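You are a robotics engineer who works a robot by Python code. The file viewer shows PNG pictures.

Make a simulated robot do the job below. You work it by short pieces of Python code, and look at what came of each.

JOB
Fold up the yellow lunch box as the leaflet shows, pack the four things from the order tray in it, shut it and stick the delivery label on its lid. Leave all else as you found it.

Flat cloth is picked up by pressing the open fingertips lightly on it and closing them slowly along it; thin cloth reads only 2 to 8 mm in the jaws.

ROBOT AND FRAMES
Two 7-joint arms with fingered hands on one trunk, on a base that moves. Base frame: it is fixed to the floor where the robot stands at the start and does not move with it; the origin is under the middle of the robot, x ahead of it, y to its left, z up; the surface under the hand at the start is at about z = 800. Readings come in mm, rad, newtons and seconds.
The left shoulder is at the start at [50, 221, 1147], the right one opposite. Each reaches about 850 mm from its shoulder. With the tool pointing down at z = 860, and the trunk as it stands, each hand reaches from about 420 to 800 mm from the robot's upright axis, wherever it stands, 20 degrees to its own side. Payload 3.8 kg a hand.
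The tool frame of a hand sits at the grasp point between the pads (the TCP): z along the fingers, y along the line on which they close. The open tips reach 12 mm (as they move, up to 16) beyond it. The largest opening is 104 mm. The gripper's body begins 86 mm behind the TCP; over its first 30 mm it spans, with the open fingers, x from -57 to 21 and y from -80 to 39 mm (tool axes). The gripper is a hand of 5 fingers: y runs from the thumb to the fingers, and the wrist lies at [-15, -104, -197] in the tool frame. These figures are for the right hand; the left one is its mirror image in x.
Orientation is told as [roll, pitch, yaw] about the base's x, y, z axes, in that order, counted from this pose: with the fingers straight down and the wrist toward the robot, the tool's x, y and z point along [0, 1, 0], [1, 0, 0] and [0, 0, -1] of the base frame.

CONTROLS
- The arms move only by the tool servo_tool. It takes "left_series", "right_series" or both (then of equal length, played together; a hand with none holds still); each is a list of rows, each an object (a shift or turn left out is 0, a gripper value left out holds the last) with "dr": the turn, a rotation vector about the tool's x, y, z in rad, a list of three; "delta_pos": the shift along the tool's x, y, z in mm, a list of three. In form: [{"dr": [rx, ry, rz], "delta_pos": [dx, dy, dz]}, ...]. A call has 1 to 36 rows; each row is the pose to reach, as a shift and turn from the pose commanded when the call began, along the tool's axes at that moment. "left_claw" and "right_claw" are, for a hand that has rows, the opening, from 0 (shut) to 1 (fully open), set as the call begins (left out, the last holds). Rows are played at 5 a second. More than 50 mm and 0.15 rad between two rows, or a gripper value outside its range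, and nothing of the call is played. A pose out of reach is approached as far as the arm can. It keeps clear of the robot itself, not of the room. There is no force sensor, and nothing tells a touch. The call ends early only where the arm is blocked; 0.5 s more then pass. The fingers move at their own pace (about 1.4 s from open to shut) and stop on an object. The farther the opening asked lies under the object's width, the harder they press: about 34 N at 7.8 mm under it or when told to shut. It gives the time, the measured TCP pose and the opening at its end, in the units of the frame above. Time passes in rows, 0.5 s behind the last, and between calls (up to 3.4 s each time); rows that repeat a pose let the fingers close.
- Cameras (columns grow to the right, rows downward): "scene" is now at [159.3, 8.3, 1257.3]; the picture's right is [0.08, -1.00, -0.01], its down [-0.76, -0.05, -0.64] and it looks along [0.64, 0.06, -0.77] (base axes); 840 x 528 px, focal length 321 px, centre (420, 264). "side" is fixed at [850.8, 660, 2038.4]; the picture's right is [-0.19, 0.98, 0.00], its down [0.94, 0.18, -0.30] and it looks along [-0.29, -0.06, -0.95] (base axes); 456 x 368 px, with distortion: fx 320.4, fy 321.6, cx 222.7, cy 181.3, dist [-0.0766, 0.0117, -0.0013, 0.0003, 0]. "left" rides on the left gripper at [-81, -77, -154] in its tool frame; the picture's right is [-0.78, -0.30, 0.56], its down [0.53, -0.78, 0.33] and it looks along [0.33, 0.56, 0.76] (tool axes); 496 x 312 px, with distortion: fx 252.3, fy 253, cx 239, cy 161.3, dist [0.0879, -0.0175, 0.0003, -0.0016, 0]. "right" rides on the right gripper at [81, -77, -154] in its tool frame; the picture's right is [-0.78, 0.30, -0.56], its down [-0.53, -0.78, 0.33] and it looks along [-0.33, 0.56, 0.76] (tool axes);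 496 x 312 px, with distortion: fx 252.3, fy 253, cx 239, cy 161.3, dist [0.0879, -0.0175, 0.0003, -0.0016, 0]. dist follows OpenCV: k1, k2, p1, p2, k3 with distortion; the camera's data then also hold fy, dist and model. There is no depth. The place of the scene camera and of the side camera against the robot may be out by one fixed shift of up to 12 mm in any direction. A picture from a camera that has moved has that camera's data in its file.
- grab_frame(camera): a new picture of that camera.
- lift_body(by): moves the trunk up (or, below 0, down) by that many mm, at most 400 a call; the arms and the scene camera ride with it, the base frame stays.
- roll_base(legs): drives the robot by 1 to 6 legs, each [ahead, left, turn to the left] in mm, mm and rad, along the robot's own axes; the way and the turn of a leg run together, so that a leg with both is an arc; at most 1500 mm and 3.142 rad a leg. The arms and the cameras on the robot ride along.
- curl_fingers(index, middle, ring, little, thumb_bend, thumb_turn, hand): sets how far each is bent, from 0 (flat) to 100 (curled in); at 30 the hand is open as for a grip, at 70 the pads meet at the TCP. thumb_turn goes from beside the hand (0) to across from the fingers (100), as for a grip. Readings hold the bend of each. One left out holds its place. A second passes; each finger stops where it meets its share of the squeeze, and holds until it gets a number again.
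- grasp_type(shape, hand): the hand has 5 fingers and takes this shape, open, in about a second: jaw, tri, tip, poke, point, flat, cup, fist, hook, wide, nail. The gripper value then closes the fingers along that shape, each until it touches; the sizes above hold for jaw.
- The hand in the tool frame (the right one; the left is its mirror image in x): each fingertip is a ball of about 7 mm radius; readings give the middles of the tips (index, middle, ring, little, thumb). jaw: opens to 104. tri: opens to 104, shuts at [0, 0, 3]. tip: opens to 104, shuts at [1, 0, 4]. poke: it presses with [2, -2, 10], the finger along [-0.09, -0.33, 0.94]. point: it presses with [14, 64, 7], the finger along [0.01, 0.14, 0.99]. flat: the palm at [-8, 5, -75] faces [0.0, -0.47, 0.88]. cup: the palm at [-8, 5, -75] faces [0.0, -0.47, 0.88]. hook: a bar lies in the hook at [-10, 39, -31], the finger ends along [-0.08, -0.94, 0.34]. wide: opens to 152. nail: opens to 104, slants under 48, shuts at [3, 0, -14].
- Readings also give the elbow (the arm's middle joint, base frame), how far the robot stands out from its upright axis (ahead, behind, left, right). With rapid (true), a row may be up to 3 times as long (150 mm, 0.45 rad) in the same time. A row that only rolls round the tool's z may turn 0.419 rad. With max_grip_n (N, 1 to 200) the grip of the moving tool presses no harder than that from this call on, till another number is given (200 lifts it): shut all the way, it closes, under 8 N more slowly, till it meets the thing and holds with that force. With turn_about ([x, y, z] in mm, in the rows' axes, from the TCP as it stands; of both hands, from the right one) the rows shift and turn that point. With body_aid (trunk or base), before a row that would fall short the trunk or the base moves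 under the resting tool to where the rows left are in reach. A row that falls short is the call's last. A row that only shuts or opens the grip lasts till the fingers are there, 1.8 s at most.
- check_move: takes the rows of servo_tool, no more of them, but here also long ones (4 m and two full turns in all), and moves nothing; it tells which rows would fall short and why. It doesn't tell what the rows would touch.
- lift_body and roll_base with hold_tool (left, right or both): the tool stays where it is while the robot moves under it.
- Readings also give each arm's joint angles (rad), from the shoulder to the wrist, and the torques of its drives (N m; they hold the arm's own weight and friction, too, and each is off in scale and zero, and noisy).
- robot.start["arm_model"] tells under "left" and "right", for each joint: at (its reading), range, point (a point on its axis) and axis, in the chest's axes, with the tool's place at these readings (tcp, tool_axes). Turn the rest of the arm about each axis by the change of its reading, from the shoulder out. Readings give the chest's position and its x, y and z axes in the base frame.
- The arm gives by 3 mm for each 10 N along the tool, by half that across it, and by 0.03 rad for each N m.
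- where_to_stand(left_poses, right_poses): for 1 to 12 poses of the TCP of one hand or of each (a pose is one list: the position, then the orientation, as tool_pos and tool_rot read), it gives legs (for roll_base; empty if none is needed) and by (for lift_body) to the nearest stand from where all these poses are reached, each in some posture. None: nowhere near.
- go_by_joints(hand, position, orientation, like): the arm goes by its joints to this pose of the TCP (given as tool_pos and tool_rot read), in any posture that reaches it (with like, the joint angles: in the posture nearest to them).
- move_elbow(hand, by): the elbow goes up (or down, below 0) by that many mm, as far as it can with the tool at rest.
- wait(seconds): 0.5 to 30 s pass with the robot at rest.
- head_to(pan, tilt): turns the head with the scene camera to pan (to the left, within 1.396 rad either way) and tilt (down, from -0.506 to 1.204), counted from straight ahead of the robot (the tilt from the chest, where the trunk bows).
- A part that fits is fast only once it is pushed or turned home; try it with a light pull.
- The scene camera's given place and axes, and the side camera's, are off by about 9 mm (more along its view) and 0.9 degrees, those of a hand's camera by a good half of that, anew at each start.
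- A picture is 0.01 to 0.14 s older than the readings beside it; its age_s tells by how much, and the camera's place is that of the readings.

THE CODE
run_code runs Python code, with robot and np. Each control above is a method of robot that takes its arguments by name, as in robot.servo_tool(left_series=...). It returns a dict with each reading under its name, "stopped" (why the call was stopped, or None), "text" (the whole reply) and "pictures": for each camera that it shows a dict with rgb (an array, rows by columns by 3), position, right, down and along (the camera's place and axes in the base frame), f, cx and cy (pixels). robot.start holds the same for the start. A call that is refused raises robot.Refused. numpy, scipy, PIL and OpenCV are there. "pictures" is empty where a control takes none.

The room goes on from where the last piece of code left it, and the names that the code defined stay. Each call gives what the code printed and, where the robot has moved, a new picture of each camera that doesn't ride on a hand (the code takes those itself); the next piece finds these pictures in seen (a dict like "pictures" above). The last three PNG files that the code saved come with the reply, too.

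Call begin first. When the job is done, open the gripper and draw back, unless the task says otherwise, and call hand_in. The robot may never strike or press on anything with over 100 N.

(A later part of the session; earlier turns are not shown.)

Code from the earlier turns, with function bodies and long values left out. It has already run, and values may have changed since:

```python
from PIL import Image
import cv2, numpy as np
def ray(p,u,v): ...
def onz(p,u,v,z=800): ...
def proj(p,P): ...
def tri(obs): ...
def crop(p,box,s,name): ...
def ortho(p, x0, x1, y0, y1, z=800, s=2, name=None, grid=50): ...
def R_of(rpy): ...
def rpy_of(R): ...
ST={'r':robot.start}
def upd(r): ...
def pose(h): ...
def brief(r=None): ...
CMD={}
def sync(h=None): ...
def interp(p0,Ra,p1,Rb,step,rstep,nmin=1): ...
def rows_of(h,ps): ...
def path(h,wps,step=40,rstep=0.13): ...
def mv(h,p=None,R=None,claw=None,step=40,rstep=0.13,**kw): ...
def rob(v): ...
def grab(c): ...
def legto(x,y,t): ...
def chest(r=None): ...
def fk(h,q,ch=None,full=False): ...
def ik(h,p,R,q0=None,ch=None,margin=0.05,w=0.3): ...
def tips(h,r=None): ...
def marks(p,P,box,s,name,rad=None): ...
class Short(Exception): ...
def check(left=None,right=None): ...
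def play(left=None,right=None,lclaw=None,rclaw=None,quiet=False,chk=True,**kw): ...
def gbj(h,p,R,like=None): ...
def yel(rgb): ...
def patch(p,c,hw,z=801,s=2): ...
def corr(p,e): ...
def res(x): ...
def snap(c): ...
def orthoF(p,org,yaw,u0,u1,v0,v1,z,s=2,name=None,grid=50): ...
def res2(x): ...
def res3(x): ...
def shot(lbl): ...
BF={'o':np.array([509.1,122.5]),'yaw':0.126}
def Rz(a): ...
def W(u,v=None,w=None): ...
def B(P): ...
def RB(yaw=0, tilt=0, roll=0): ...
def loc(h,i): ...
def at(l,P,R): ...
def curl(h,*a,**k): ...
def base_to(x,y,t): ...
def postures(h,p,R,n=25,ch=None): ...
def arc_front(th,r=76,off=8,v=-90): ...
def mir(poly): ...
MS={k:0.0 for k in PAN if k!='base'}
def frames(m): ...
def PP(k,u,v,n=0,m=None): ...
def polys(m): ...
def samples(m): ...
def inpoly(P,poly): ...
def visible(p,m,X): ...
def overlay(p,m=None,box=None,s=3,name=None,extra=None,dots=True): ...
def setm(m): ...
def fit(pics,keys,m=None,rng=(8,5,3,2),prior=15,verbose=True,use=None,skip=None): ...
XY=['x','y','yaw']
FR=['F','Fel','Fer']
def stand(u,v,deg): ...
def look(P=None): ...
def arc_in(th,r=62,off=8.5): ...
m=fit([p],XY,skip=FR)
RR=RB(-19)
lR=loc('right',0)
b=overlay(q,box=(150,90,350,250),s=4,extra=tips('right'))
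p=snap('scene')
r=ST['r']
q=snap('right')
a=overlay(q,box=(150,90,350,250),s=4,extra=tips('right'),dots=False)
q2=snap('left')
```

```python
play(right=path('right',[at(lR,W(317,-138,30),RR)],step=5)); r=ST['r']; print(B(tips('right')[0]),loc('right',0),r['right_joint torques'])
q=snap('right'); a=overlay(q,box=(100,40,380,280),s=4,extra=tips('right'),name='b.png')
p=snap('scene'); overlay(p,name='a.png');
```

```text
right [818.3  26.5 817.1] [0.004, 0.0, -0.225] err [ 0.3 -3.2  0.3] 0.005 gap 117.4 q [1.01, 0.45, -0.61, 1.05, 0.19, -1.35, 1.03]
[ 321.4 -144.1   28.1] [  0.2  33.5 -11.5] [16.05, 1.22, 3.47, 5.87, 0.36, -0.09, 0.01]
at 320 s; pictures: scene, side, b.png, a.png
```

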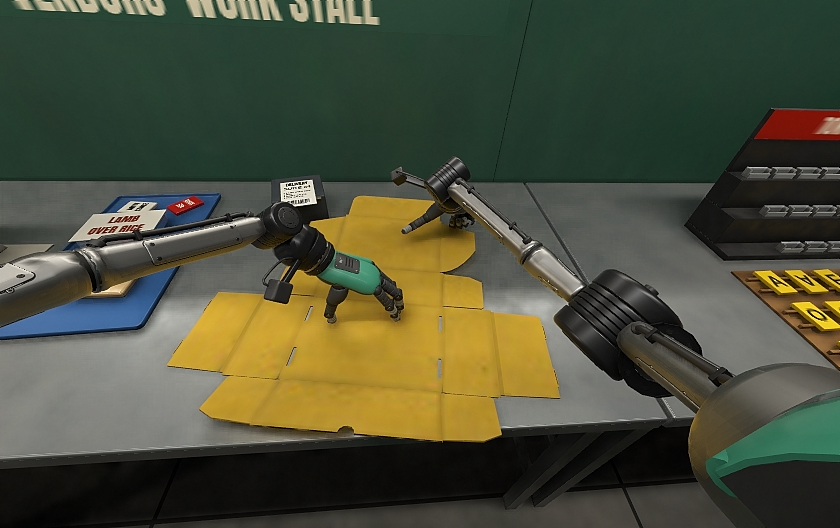

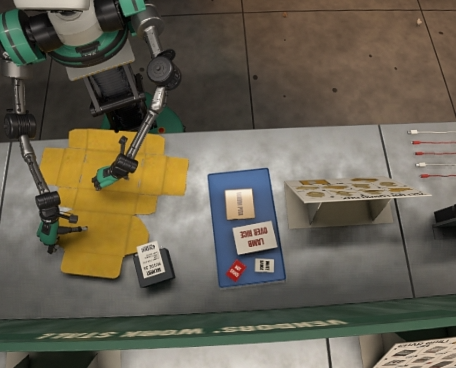

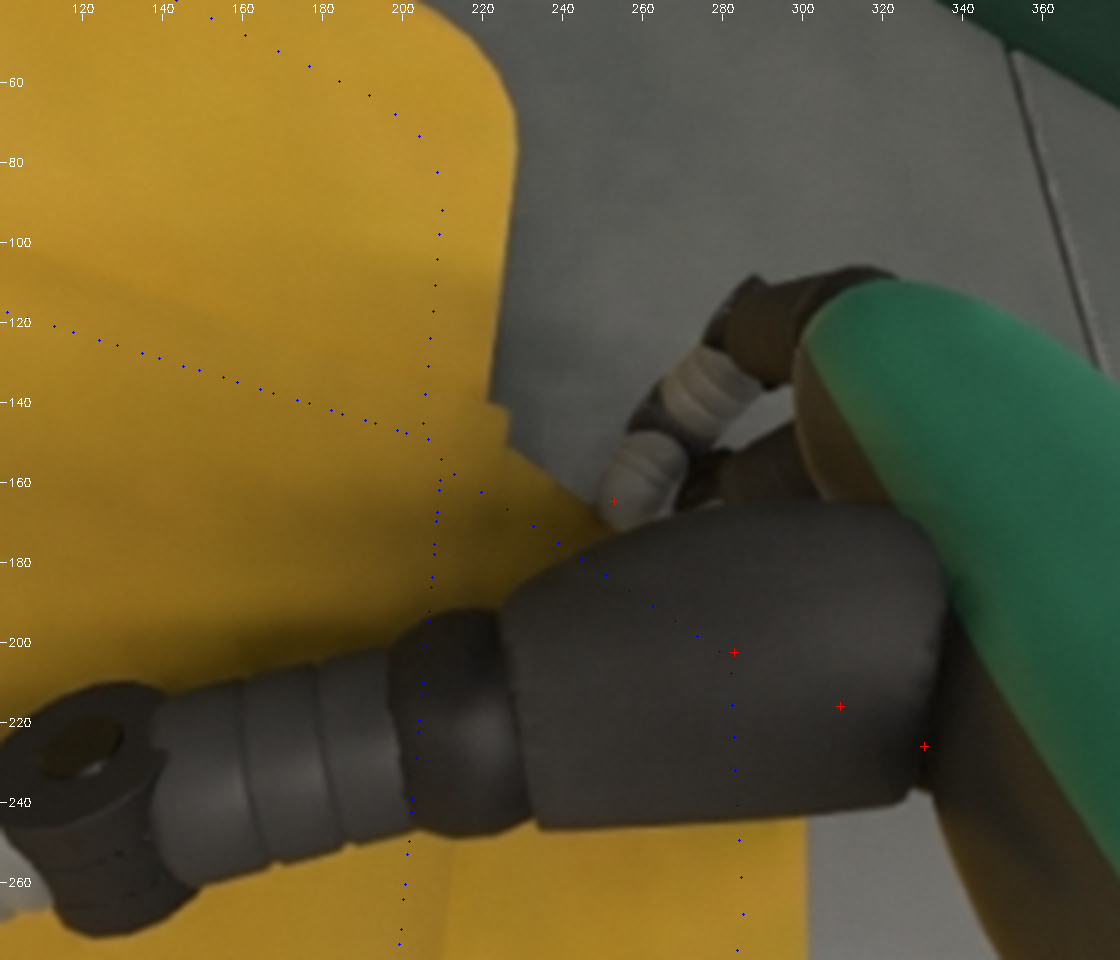

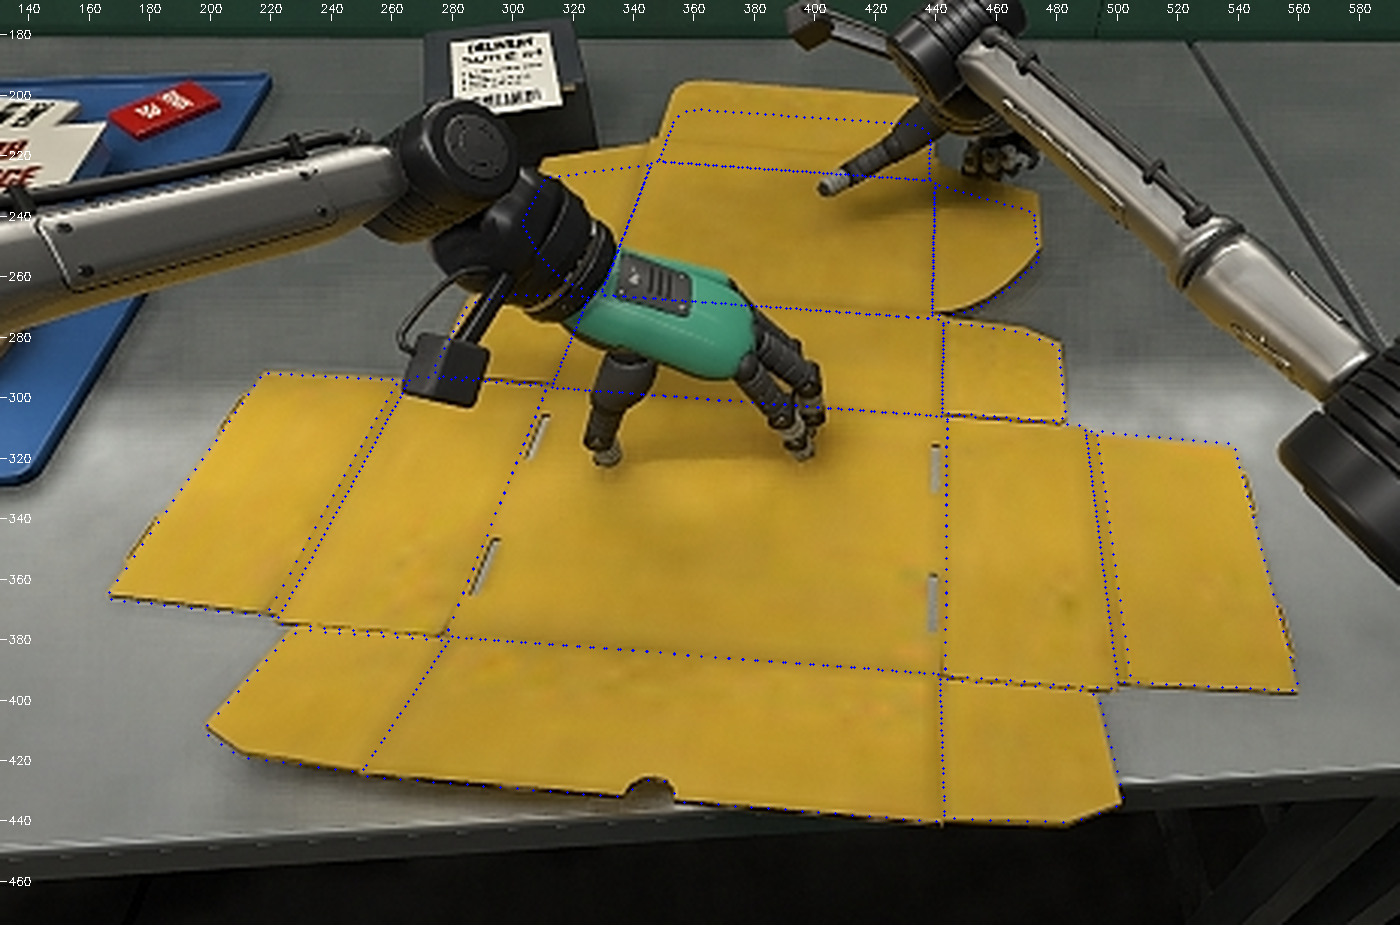

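```python
def arcK(th,r,v): t=np.radians(th); return W(85+r*np.cos(t),v,r*np.sin(t))
play(right=path('right',[at(lR,arcK(t,234-(t-7)*0.09,-138),RB(-19,max(0,t-20)*0.4)) for t in range(10,46,3)],step=12)); r=ST['r']; print(B(tips('right')[0]),loc('right',0),r['right_joint torques'])
q=snap('right'); p=snap('scene')
BK=['K','Kel','Ker','D','Del','Der','T']
m=fit([p],XY,skip=BK); m=fit([p,q],['K','D'],dict(m,K=36,D=12),use=BK,rng=(15,8,4,2))
overlay(q,m,box=(100,40,380,280),s=3,extra=tips('right'),name='b.png'); overlay(p,m,name='a.png');
```

```text
right [757.8  20.2 939.6] [0.005, -0.163, -0.224] err [ 0.2 -2.  -0.2] 0.006 gap 112.9 q [0.94, 0.59, -0.57, 1.62, 0.12, -1.71, 1.09]
[ 253.8 -140.2  157.2] [  1.3  28.6 -13.6] [14.25, 3.46, 5.07, 4.48, -0.58, 0.22, 0.1]
{'x': 514.9, 'y': 127.3, 'yaw': 5.9} med 0.21
{'K': 36.1, 'D': 22.9} med 0.39
at 326 s; pictures: scene, side, b.png, a.png
```

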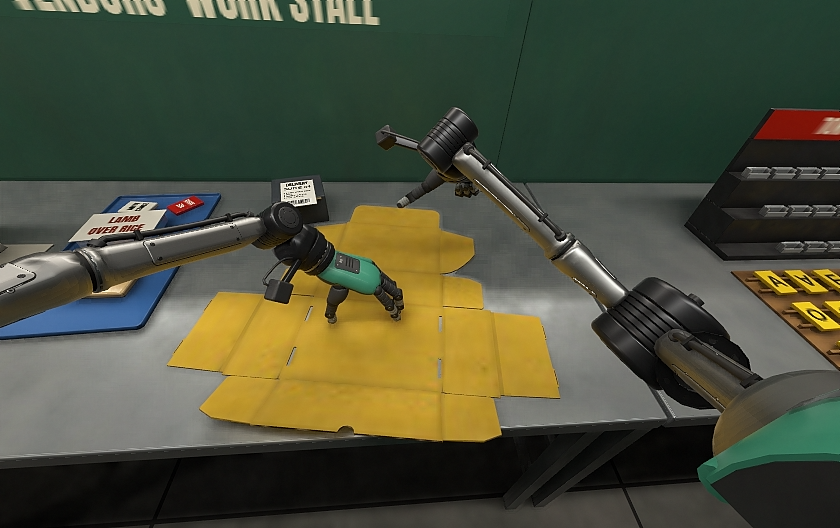

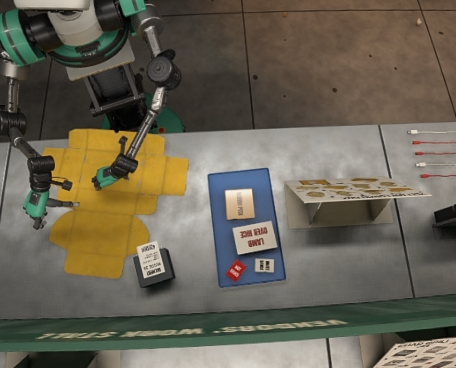

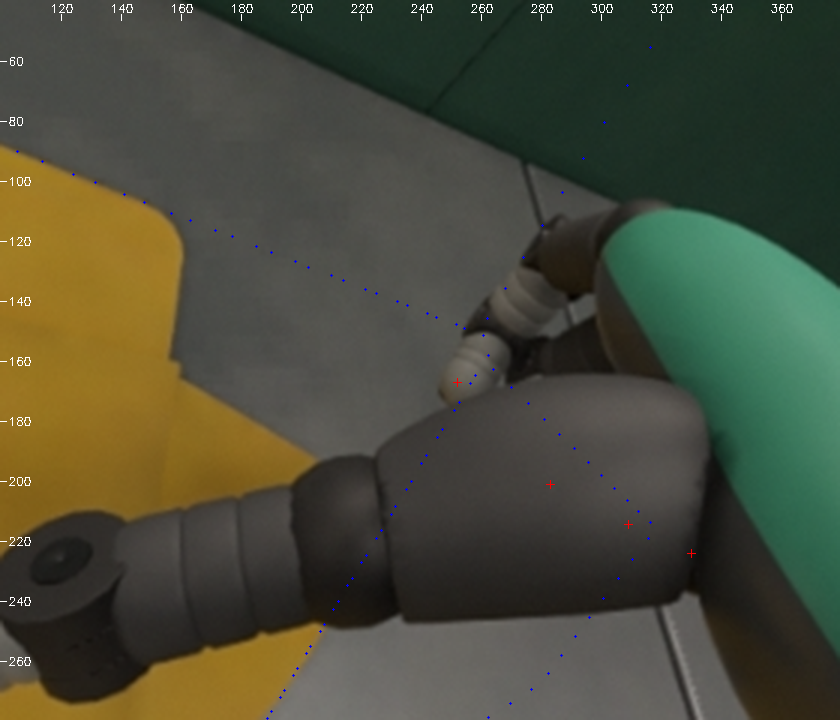

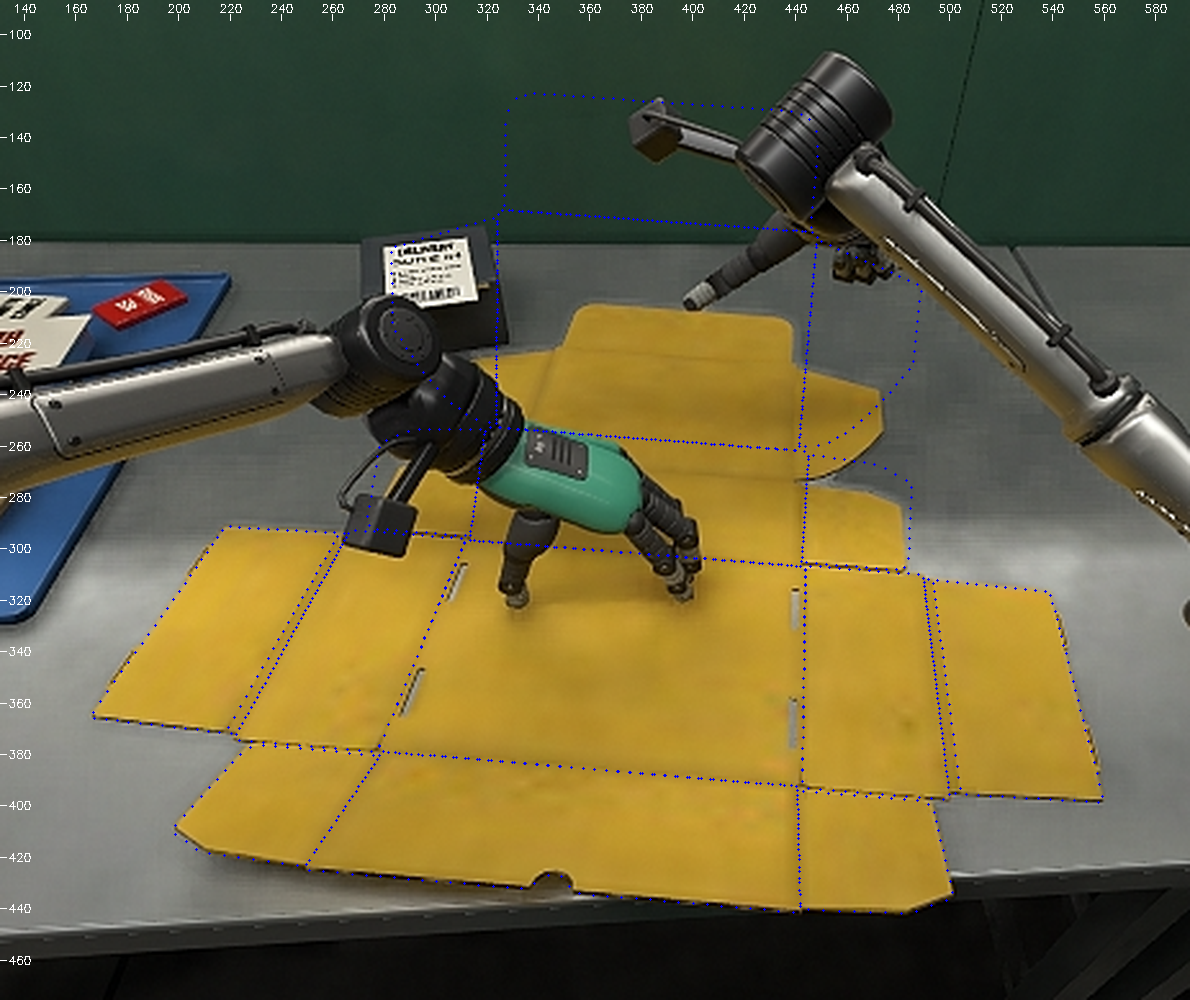

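```python
m=fit([p],XY,dict(MS),skip=FR); setm(m)
curl('right',middle=0)
lR=loc('right',0); RR=RB(-19)
play(right=path('right',[at(lR,W(341,-140,50),RR)],step=25))
for w in (14,7,4): r=mv('right',*at(lR,W(341,-140,w),RR),step=12,quiet=True)
print(B(tips('right'))[:2],r['right_joint torques'])
play(right=path('right',[at(lR,W(318,-132,4),RR)],step=3)); r=ST['r']; print(B(tips('right')[0]),loc('right',0),r['right_joint torques'])
play(right=path('right',[at(lR,W(316,-131.5,34),RR)],step=5)); r=ST['r']; print(B(tips('right')[0]),loc('right',0),r['right_joint torques'])
curl('right',middle=52); print(B(tips('right'))[:2])
q=snap('right'); a=overlay(q,box=(100,40,380,280),s=4,extra=tips('right'),name='b.png')
```

```text
{'x': 514.5, 'y': 127.3, 'yaw': 6.0} med 0.21
right [63.0, 0.0, 95.0, 96.0, 1.0, 44.0] [[1.2, 29.7, -14.5], [-9.4, 106.3, -19.0], [-25.1, -6.4, -54.8], [-36.4, -8.2, -61.3], [77.1, -71.9, -36.1]]
right [840.6  27.3 839. ] [-0.003, -0.004, -0.224] err [ 1.6 -1.7  3. ] 0.006 gap 112.7 q [1.1, 0.41, -0.59, 0.93, 0.19, -1.32, 0.97]
[[ 339.5 -142.6    8. ]
 [ 409.6 -177.3   13.7]] [15.19, 2.18, 2.75, 4.93, -0.04, 0.1, 0.07]
right [820.7  32.7 794. ] [0.002, -0.014, -0.222] err [ 5.4 -1.9  4. ] 0.015 gap 118.5 q [1.0, 0.41, -0.6, 0.98, 0.14, -1.28, 1.05]
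[ 327.5 -137.     7.3] [  0.1  34.8 -13.3] [10.32, -0.28, 1.56, 3.79, 1.43, -1.16, -0.13]
right [815.3  30.9 820.6] [-0.002, -0.004, -0.226] err [ 2.  -4.   0.6] 0.005 gap 119.5 q [1.01, 0.44, -0.61, 1.06, 0.18, -1.36, 1.04]
[ 322.6 -139.    32.7] [ -0.4  35.6 -12.5] [15.65, -0.37, 3.24, 6.03, 0.66, -0.21, -0.02]
right [56.0, 52.0, 95.0, 96.0, 0.0, 45.0] [[1.1, 34.7, -12.9], [-12.2, 31.8, 3.1], [-25.1, -6.4, -54.8], [-36.4, -8.2, -61.3], [77.1, -71.9, -36.1]]
[[ 323.8 -135.3   33.5]
 [ 316.8 -147.    17.6]]
at 348 s; pictures: scene, side, b.png
```

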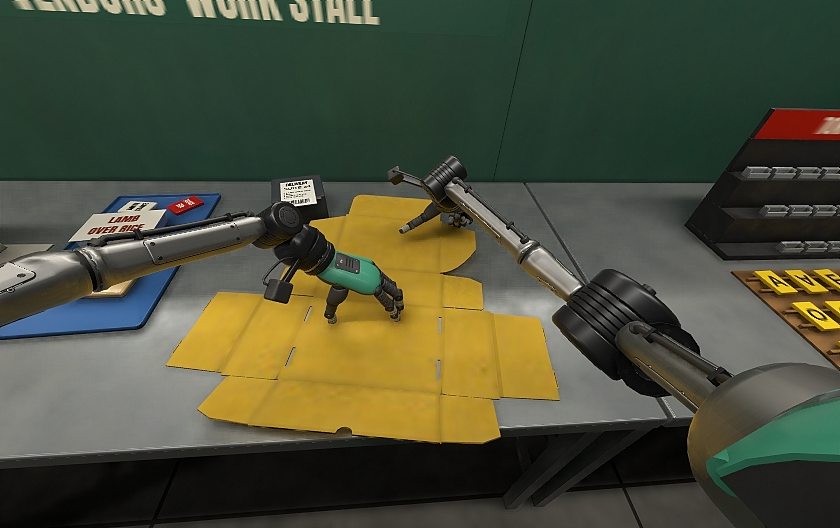

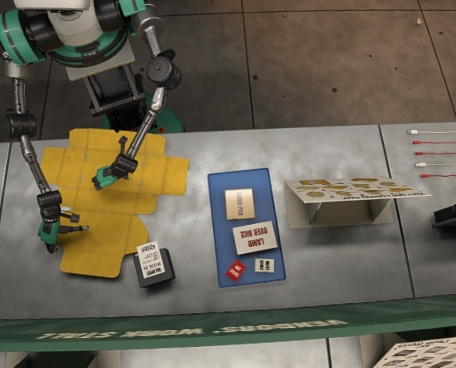

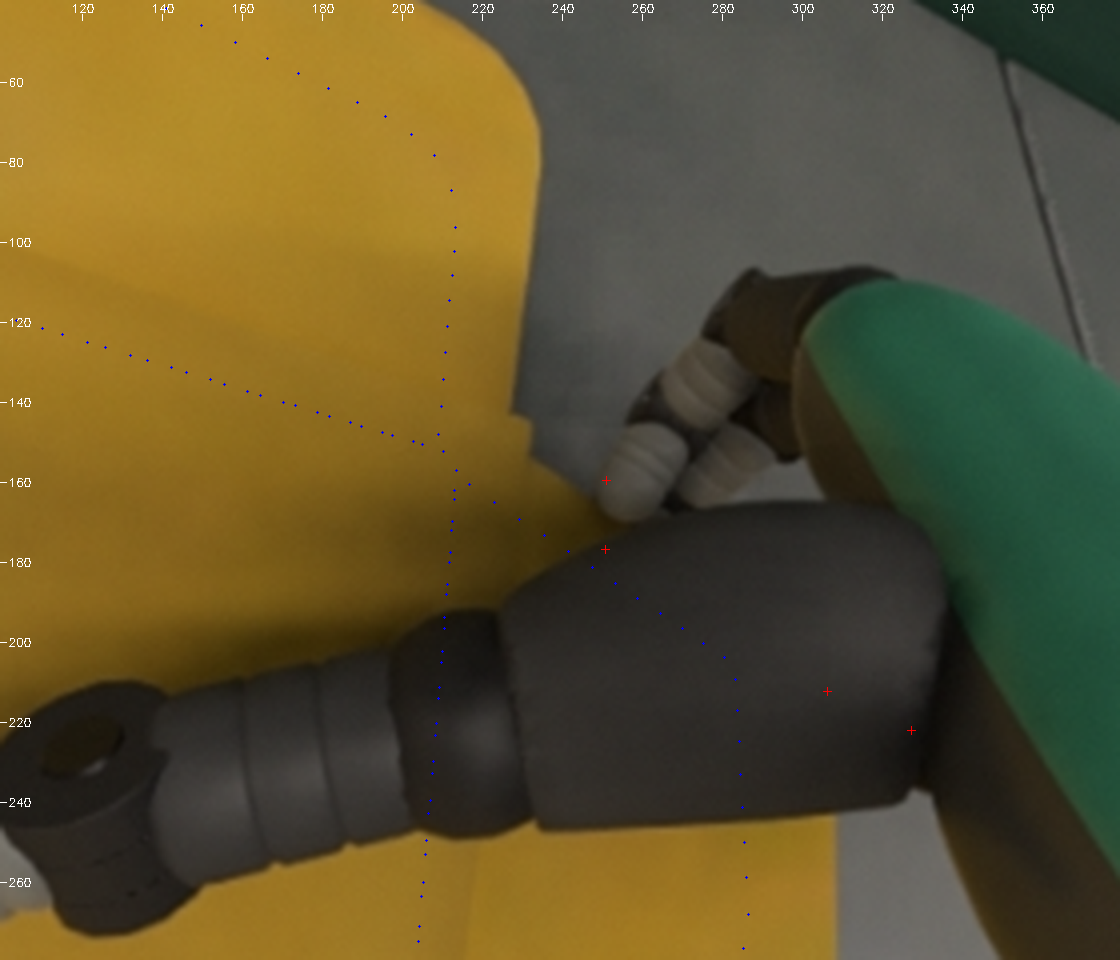

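```python
n19=Rz(BF['yaw']-np.radians(19))@np.array([1.,0,0])
for c,dd in ((56,3),(60,5),(64,5),(68,5)):
    upd(robot.curl_fingers(hand='right',middle=c))
    mv('right',CMD['right'][0]+n19*dd,quiet=True); print(c,ST['r']['right_bend'][:2],B(tips('right'))[:2].ravel(),ST['r']['right_joint torques'][4:6])
curl('right',index=25)
lM=loc('right',1); t0=B(CMD['right'][0]+CMD['right'][1]@lM); print(t0,B(tips('right'))[1])
r0=np.hypot(t0[0]-85,t0[2]); a0=np.degrees(np.arctan2(t0[2],t0[0]-85)); print(r0,a0)
play(right=path('right',[at(lM,arcK(t,r0-(t-a0)*0.42,t0[1]),RR) for t in np.linspace(a0,22,7)[1:]],step=12)); r=ST['r']; print(B(tips('right')[1]),loc('right',1),r['right_joint torques'])
q=snap('right'); p=snap('scene')
m=fit([p],XY,skip=BK); m=fit([p,q],['K','D'],dict(m,K=20,D=6),use=BK,rng=(15,8,4,2))
overlay(q,m,box=(100,40,380,280),s=3,extra=tips('right'),name='b.png'); overlay(p,m,name='a.png');
```

```text
56 [59.0, 58.0] [ 324.2 -137.6   34.4  311.  -147.    16.5] [0.65, -0.09]
60 [60.0, 56.0] [ 324.3 -135.6   33.5  313.6 -147.3   14.9] [-0.2, 0.42]
64 [62.0, 65.0] [ 327.3 -136.    33.5  308.7 -144.    16.5] [-0.17, 0.22]
68 [63.0, 68.0] [ 334.3 -138.8   36.6  309.8 -143.    16.6] [0.17, 0.07]
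right [26.0, 68.0, 95.0, 96.0, 0.0, 45.0] [[7.5, 64.9, -0.7], [-9.6, 8.3, 6.1], [-25.1, -6.4, -54.8], [-36.4, -8.2, -61.3], [77.1, -71.9, -36.1]]
[ 309.3 -140.6   13.4] [ 309.7 -143.    15.6]
224.66906676787664 3.4193375330435787
right [808.1  26.2 887.9] [-0.002, -0.005, -0.223] err [ 0.4 -2.2  0.1] 0.007 gap 143.7 q [1.05, 0.49, -0.56, 1.21, 0.21, -1.52, 0.99]
[ 286.3 -142.9   81.4] [-9.6  8.3  6.1] [15.83, 1.2, 3.88, 5.18, 0.34, -0.33, -0.03]
{'x': 513.0, 'y': 128.1, 'yaw': 5.7} med 0.21
{'K': 16.0, 'D': 13.7} med 0.24
at 370 s; pictures: scene, side, b.png, a.png
```

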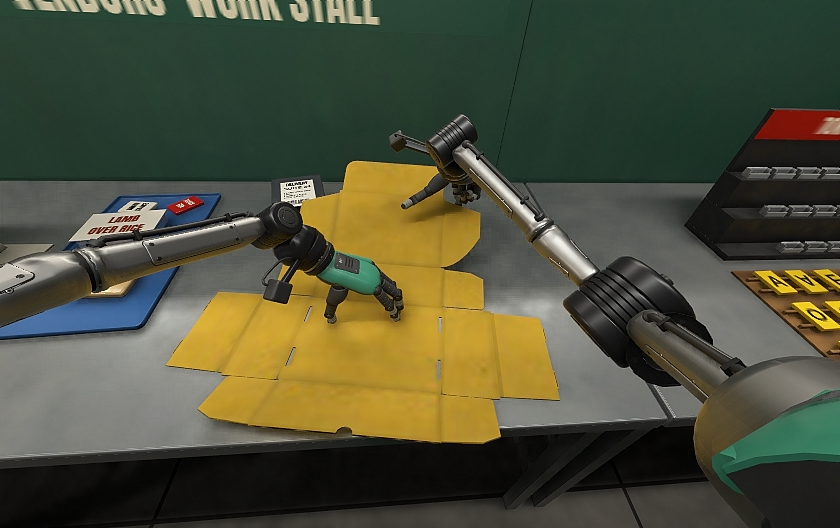

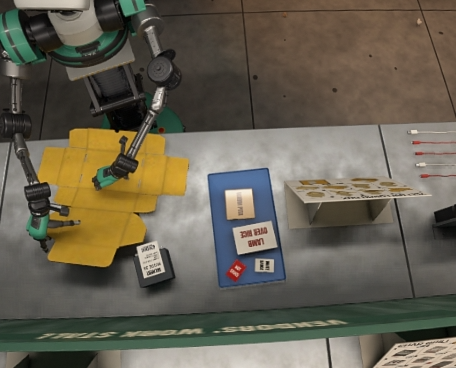

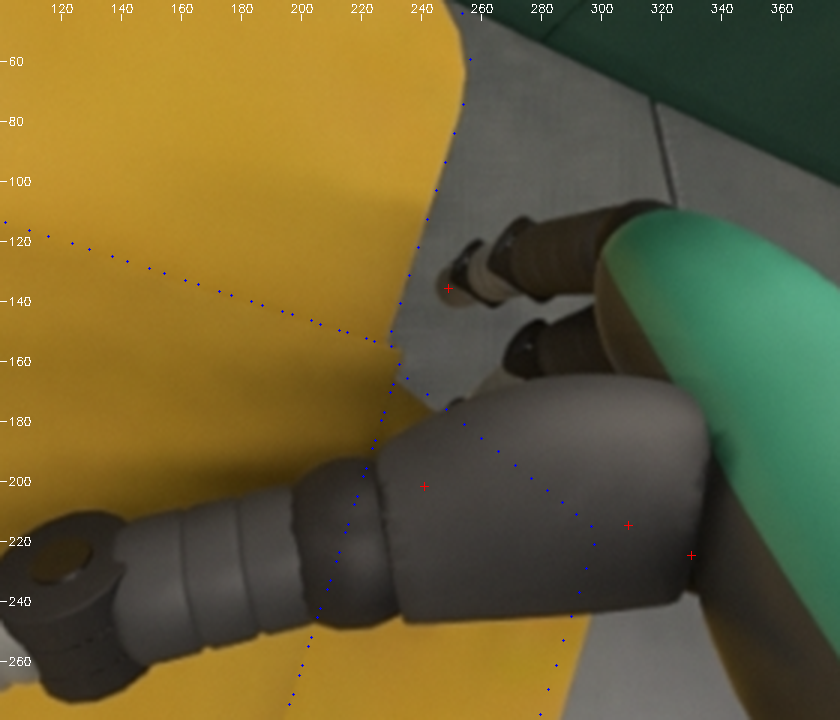

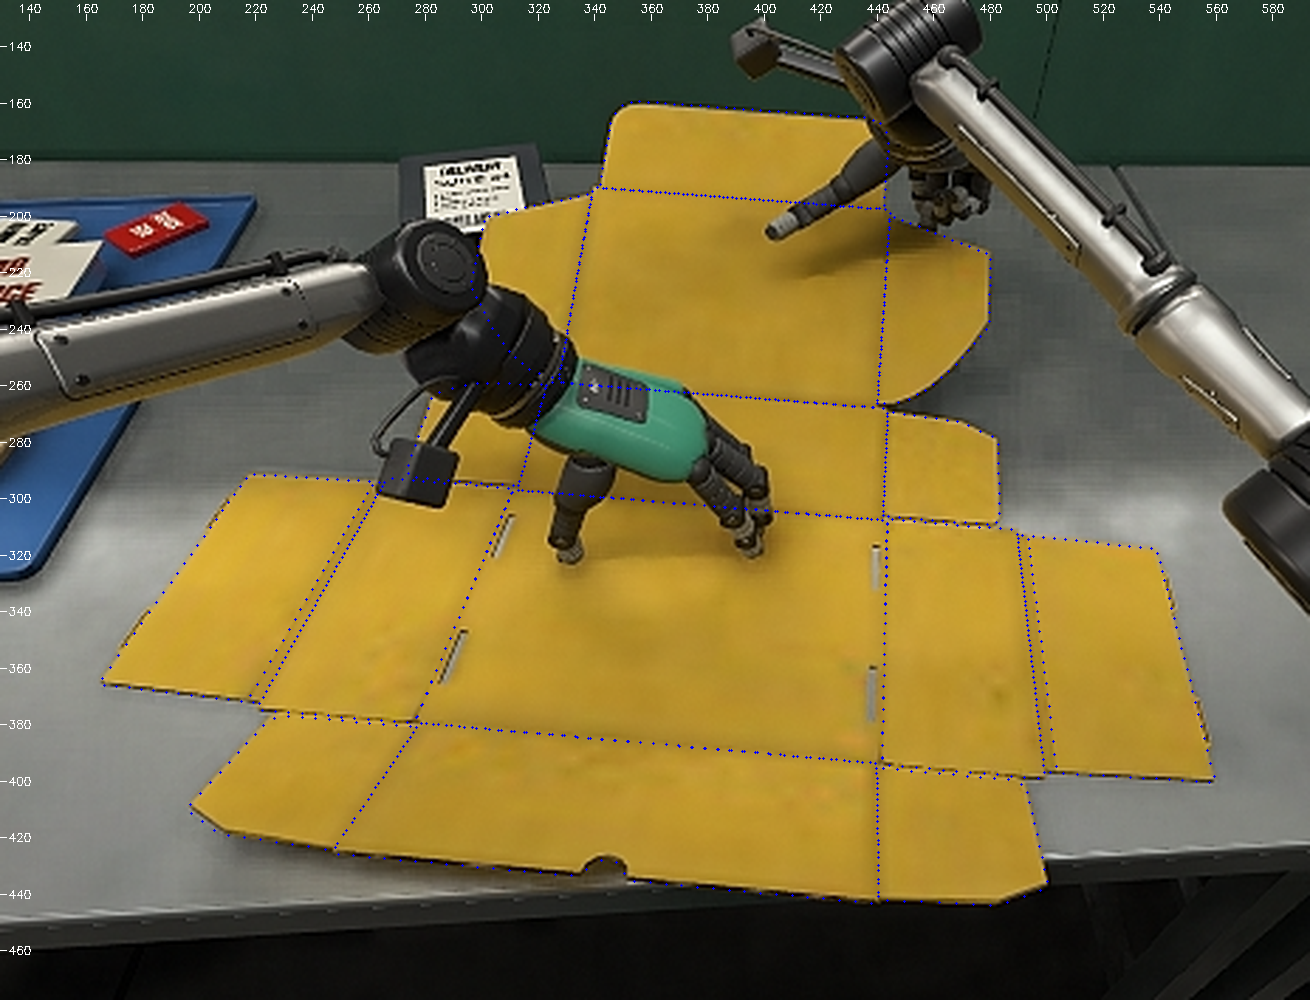

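```python
setm(m)
t0=B(CMD['right'][0]+CMD['right'][1]@lM); r0=np.hypot(t0[0]-85,t0[2]); a0=np.degrees(np.arctan2(t0[2],t0[0]-85)); print(r0,a0)
play(right=path('right',[at(lM,arcK(t,r0-(t-a0)*0.1,-141),RR) for t in np.linspace(a0,42,7)[1:]],step=12)); r=ST['r']; print(B(tips('right')[1]),loc('right',1),r['right_joint torques'])
q=snap('right'); p=snap('scene')
m=fit([p],XY,skip=BK); m=fit([p,q],['K','D'],dict(m,K=34,D=18),use=BK,rng=(15,8,4,2)); setm(m)
overlay(q,m,box=(100,40,380,280),s=3,extra=tips('right'),name='b.png'); overlay(p,m,name='a.png');
```

```text
218.83357185126644 21.79192956133801
right [766.8  21.  951.4] [-0.002, -0.004, -0.225] err [ 0.9 -2.4 -0.3] 0.005 gap 143.7 q [1.05, 0.55, -0.54, 1.47, 0.26, -1.75, 1.0]
[ 244.  -142.9  145.3] [-9.9  5.5  5.6] [16.17, 2.73, 4.95, 4.43, -0.42, -0.02, -0.04]
{'x': 513.0, 'y': 128.0, 'yaw': 5.7} med 0.25
{'K': 43.8, 'D': 2.3} med 0.43
at 375 s; pictures: scene, side, b.png, a.png
```

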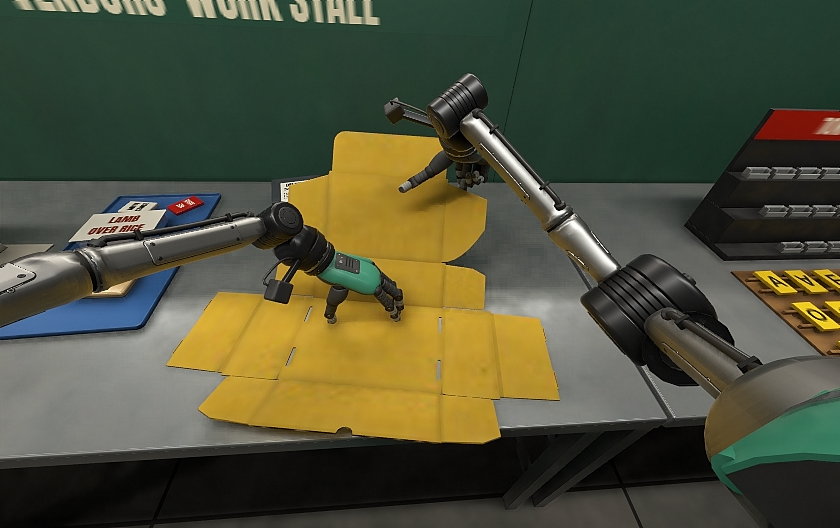

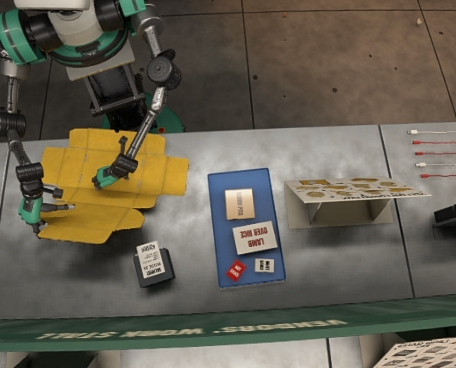

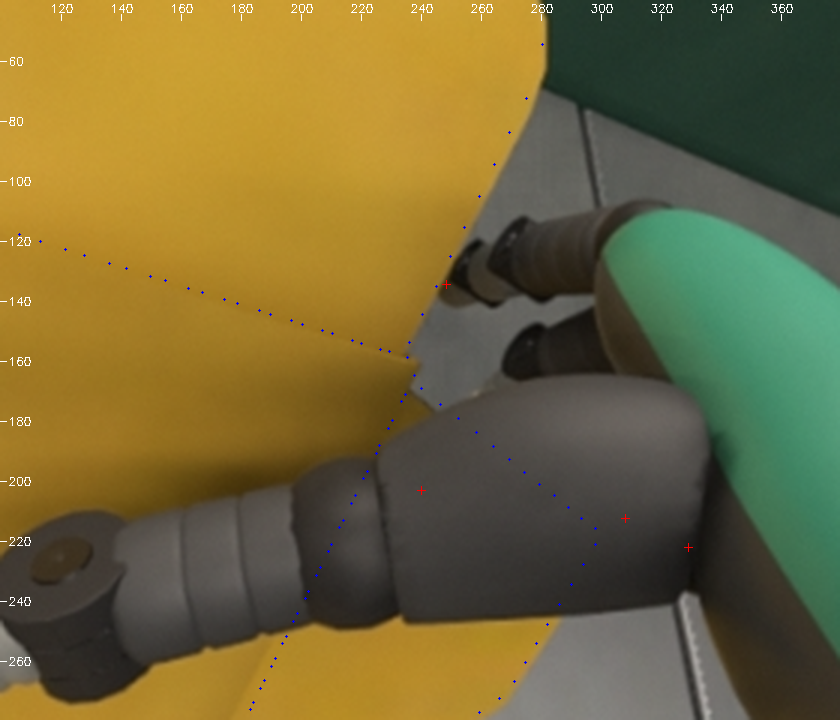

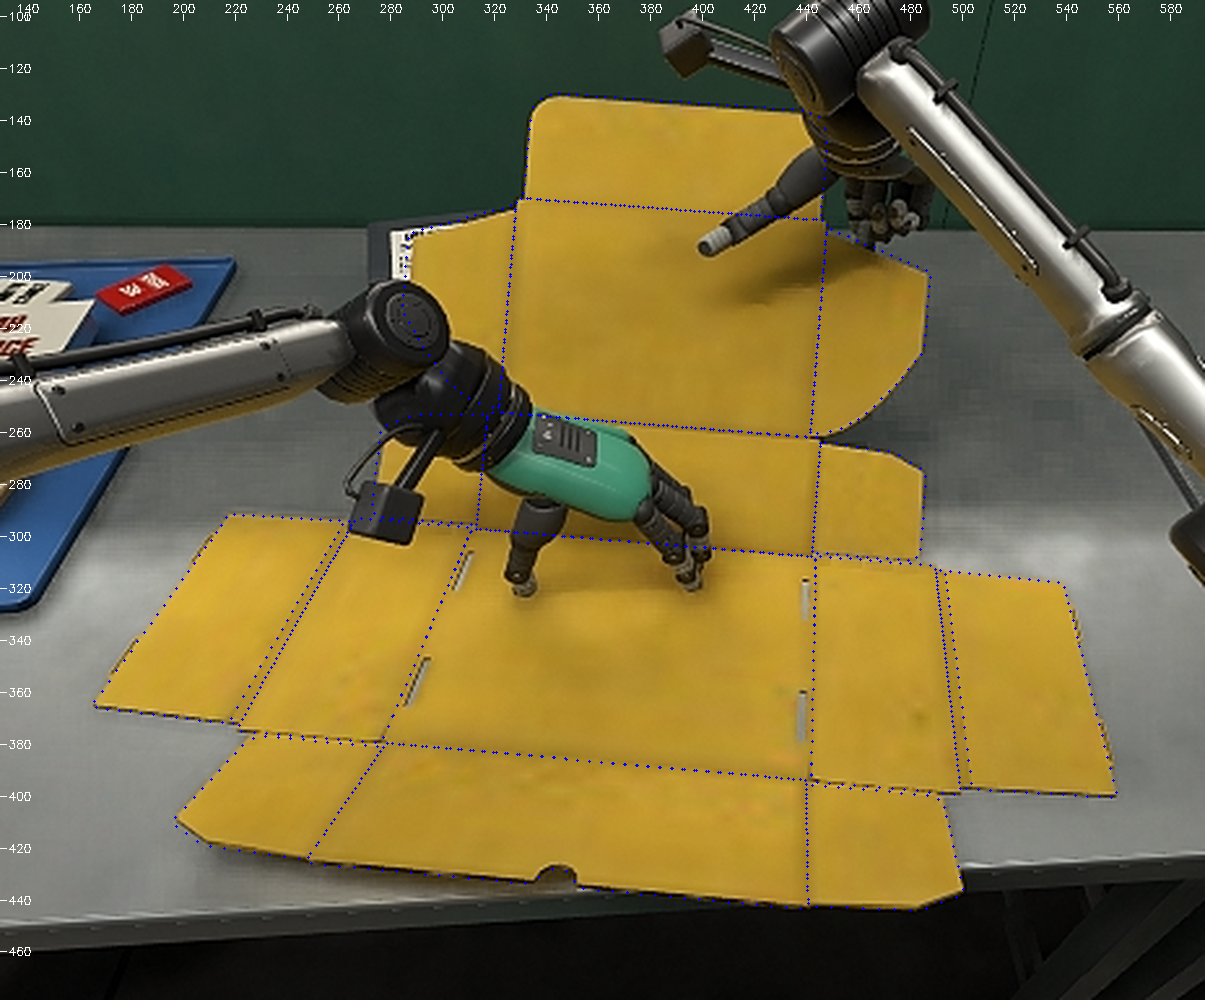

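```python
curl('left',ring=90,little=90)
curl('right',index=10,thumb_turn=25)
t0=B(CMD['right'][0]+CMD['right'][1]@lM); r0=np.hypot(t0[0]-85,t0[2]); a0=np.degrees(np.arctan2(t0[2],t0[0]-85))
play(right=path('right',[at(lM,arcK(t,r0-(t-a0)*0.1,-143),RB(-19+(t-a0)*0.7,(t-a0)*0.2)) for t in np.linspace(a0,73,9)[1:]],step=14)); r=ST['r']; print(B(tips('right')[1]),loc('right',1),r['right_joint torques'])
q=snap('right'); p=snap('scene')
m=fit([p],XY,skip=BK); m=fit([p],['K','D'],dict(m,K=73,D=4),use=BK,rng=(15,8,4,2)); setm(m)
overlay(p,m,name='a.png');
```

```text
left [32.0, 30.0, 77.0, 75.0, 38.0, 97.0] [[-5.8, 58.4, 3.1], [11.1, 59.4, 3.6], [24.6, -7.4, -13.0], [36.8, -3.9, -15.7], [-0.1, -56.4, 1.9]]
right [10.0, 70.0, 95.0, 96.0, 0.0, 29.0] [[10.0, 84.6, -13.5], [-9.9, 5.5, 5.6], [-25.1, -6.4, -54.8], [-36.4, -8.2, -61.3], [95.2, -62.3, -58.3]]
right [ 663.2    7.2 1009.5] [-0.001, -0.11, 0.145] err [-0.4 -1.3 -0.6] 0.002 gap 161.0 q [0.85, 0.76, -0.41, 2.06, 0.46, -1.83, 0.88]
[ 144.1 -144.7  204. ] [-9.9  5.5  5.6] [11.12, 3.19, 4.76, 2.84, -0.11, 0.18, 0.07]
{'x': 513.2, 'y': 128.2, 'yaw': 5.6} med 0.23
{'K': 70.2, 'D': 10.1} med 0.24
at 385 s; pictures: scene, side, a.png
```

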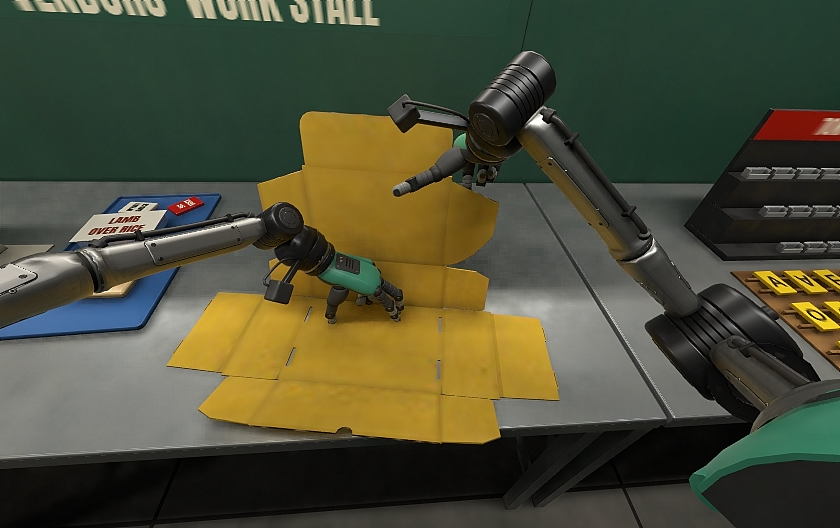

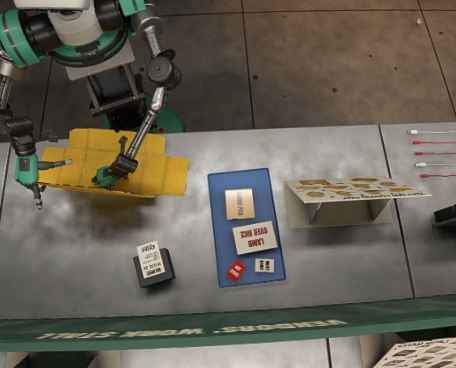

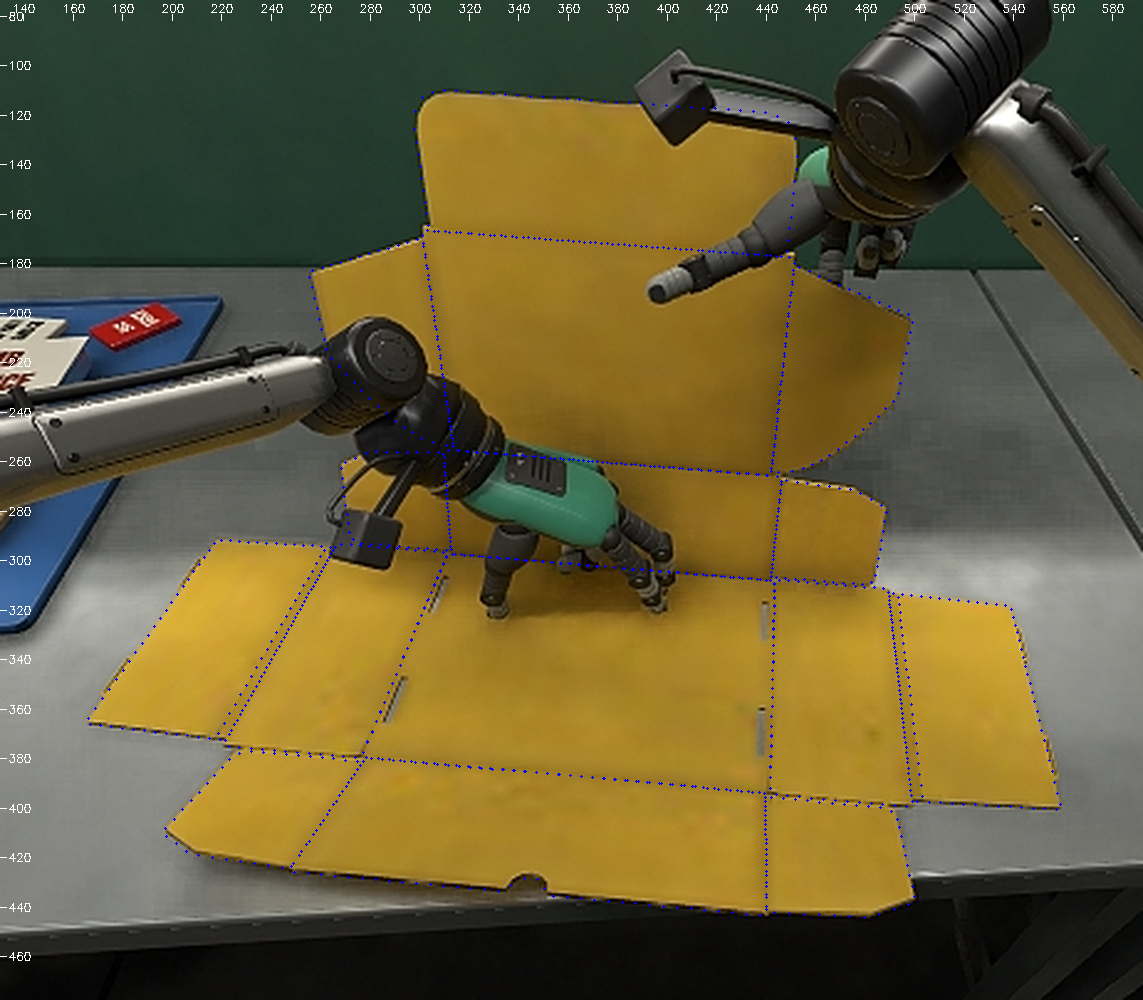

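```python
play(right=path('right',[at(lM,arcK(t,r0-(t-a0)*0.1 if t>a0 else r0+(a0-t)*0.3,-143),RB(-19+max(0,t-a0)*0.7,max(0,t-a0)*0.2)) for t in np.linspace(70,25,10)],step=20)); r=ST['r']; print(B(tips('right')[1]),r['right_joint torques'])
p=snap('scene')
m=fit([p],['K','D'],dict(MS,K=30,D=0),use=BK,rng=(15,8,4,2)); setm(m)
overlay(p,m,name='a.png');
```

```text
right [806.5  24.5 903.1] [-0.001, -0.003, -0.231] err [ 0.3 -0.8  2.7] 0.004 gap 161.2 q [1.06, 0.49, -0.55, 1.23, 0.21, -1.56, 0.98]
[ 282.2 -142.    98.3] [15.7, 3.13, 4.43, 5.05, -0.43, 0.39, 0.12]
{'K': 30.9, 'D': -1.3} med 0.34
at 387 s; pictures: scene, side, a.png
```

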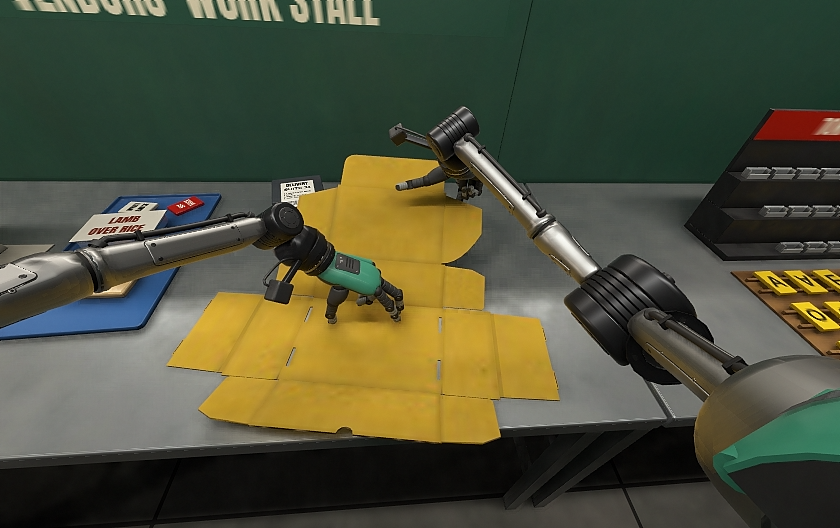

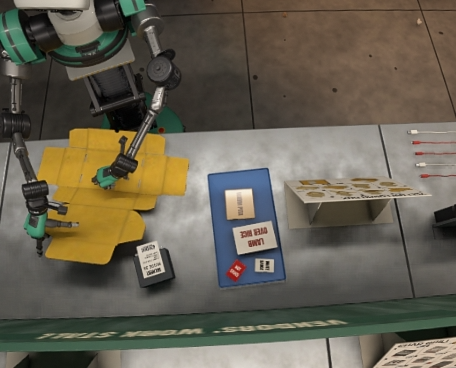

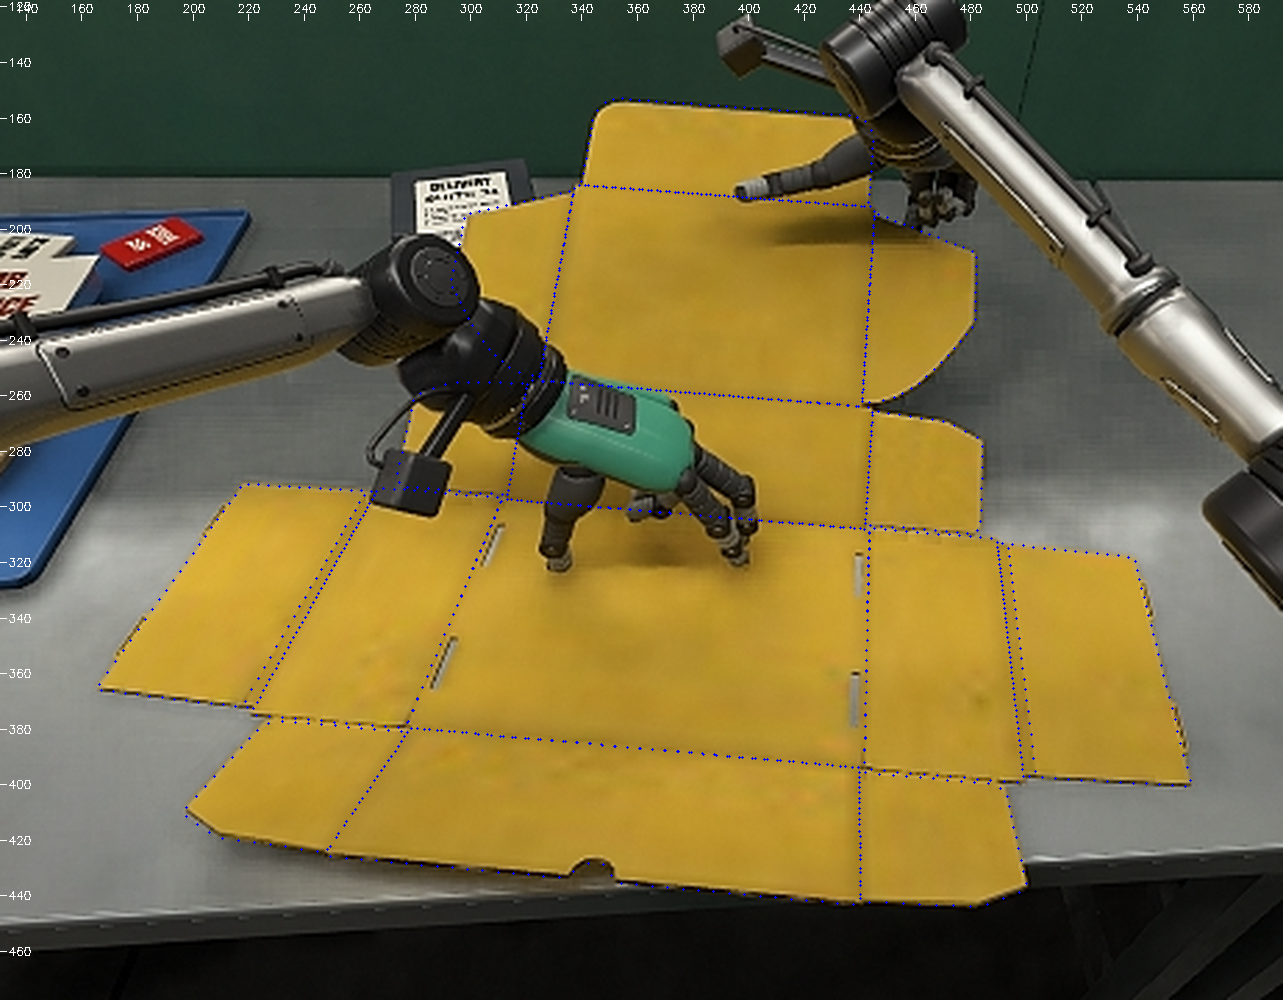

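```python
play(right=path('right',[at(lM,arcK(t,r0+(a0-t)*0.3,-143),RB(-19)) for t in np.linspace(22,13,4)],step=12)); r=ST['r']; print(B(tips('right')[1]),r['right_joint torques'])
p=snap('scene');q=snap('right')
m=fit([p,q],['K','D'],dict(MS,K=24,D=0),use=BK,rng=(15,8,4,2)); setm(m)
overlay(p,m,name='a.png');overlay(q,m,box=(100,40,380,280),s=3,extra=tips('right'),name='b.png');
```

```text
right [825.3  26.4 860. ] [-0.001, -0.003, -0.231] err [ 0.6 -0.7  2.7] 0.004 gap 161.1 q [1.06, 0.45, -0.57, 1.07, 0.18, -1.42, 0.99]
[ 301.1 -142.    55.2] [16.61, 2.58, 3.69, 5.66, -0.39, 0.34, 0.08]
{'K': 25.5, 'D': -4.2} med 0.38
at 389 s; pictures: scene, side, a.png, b.png
```

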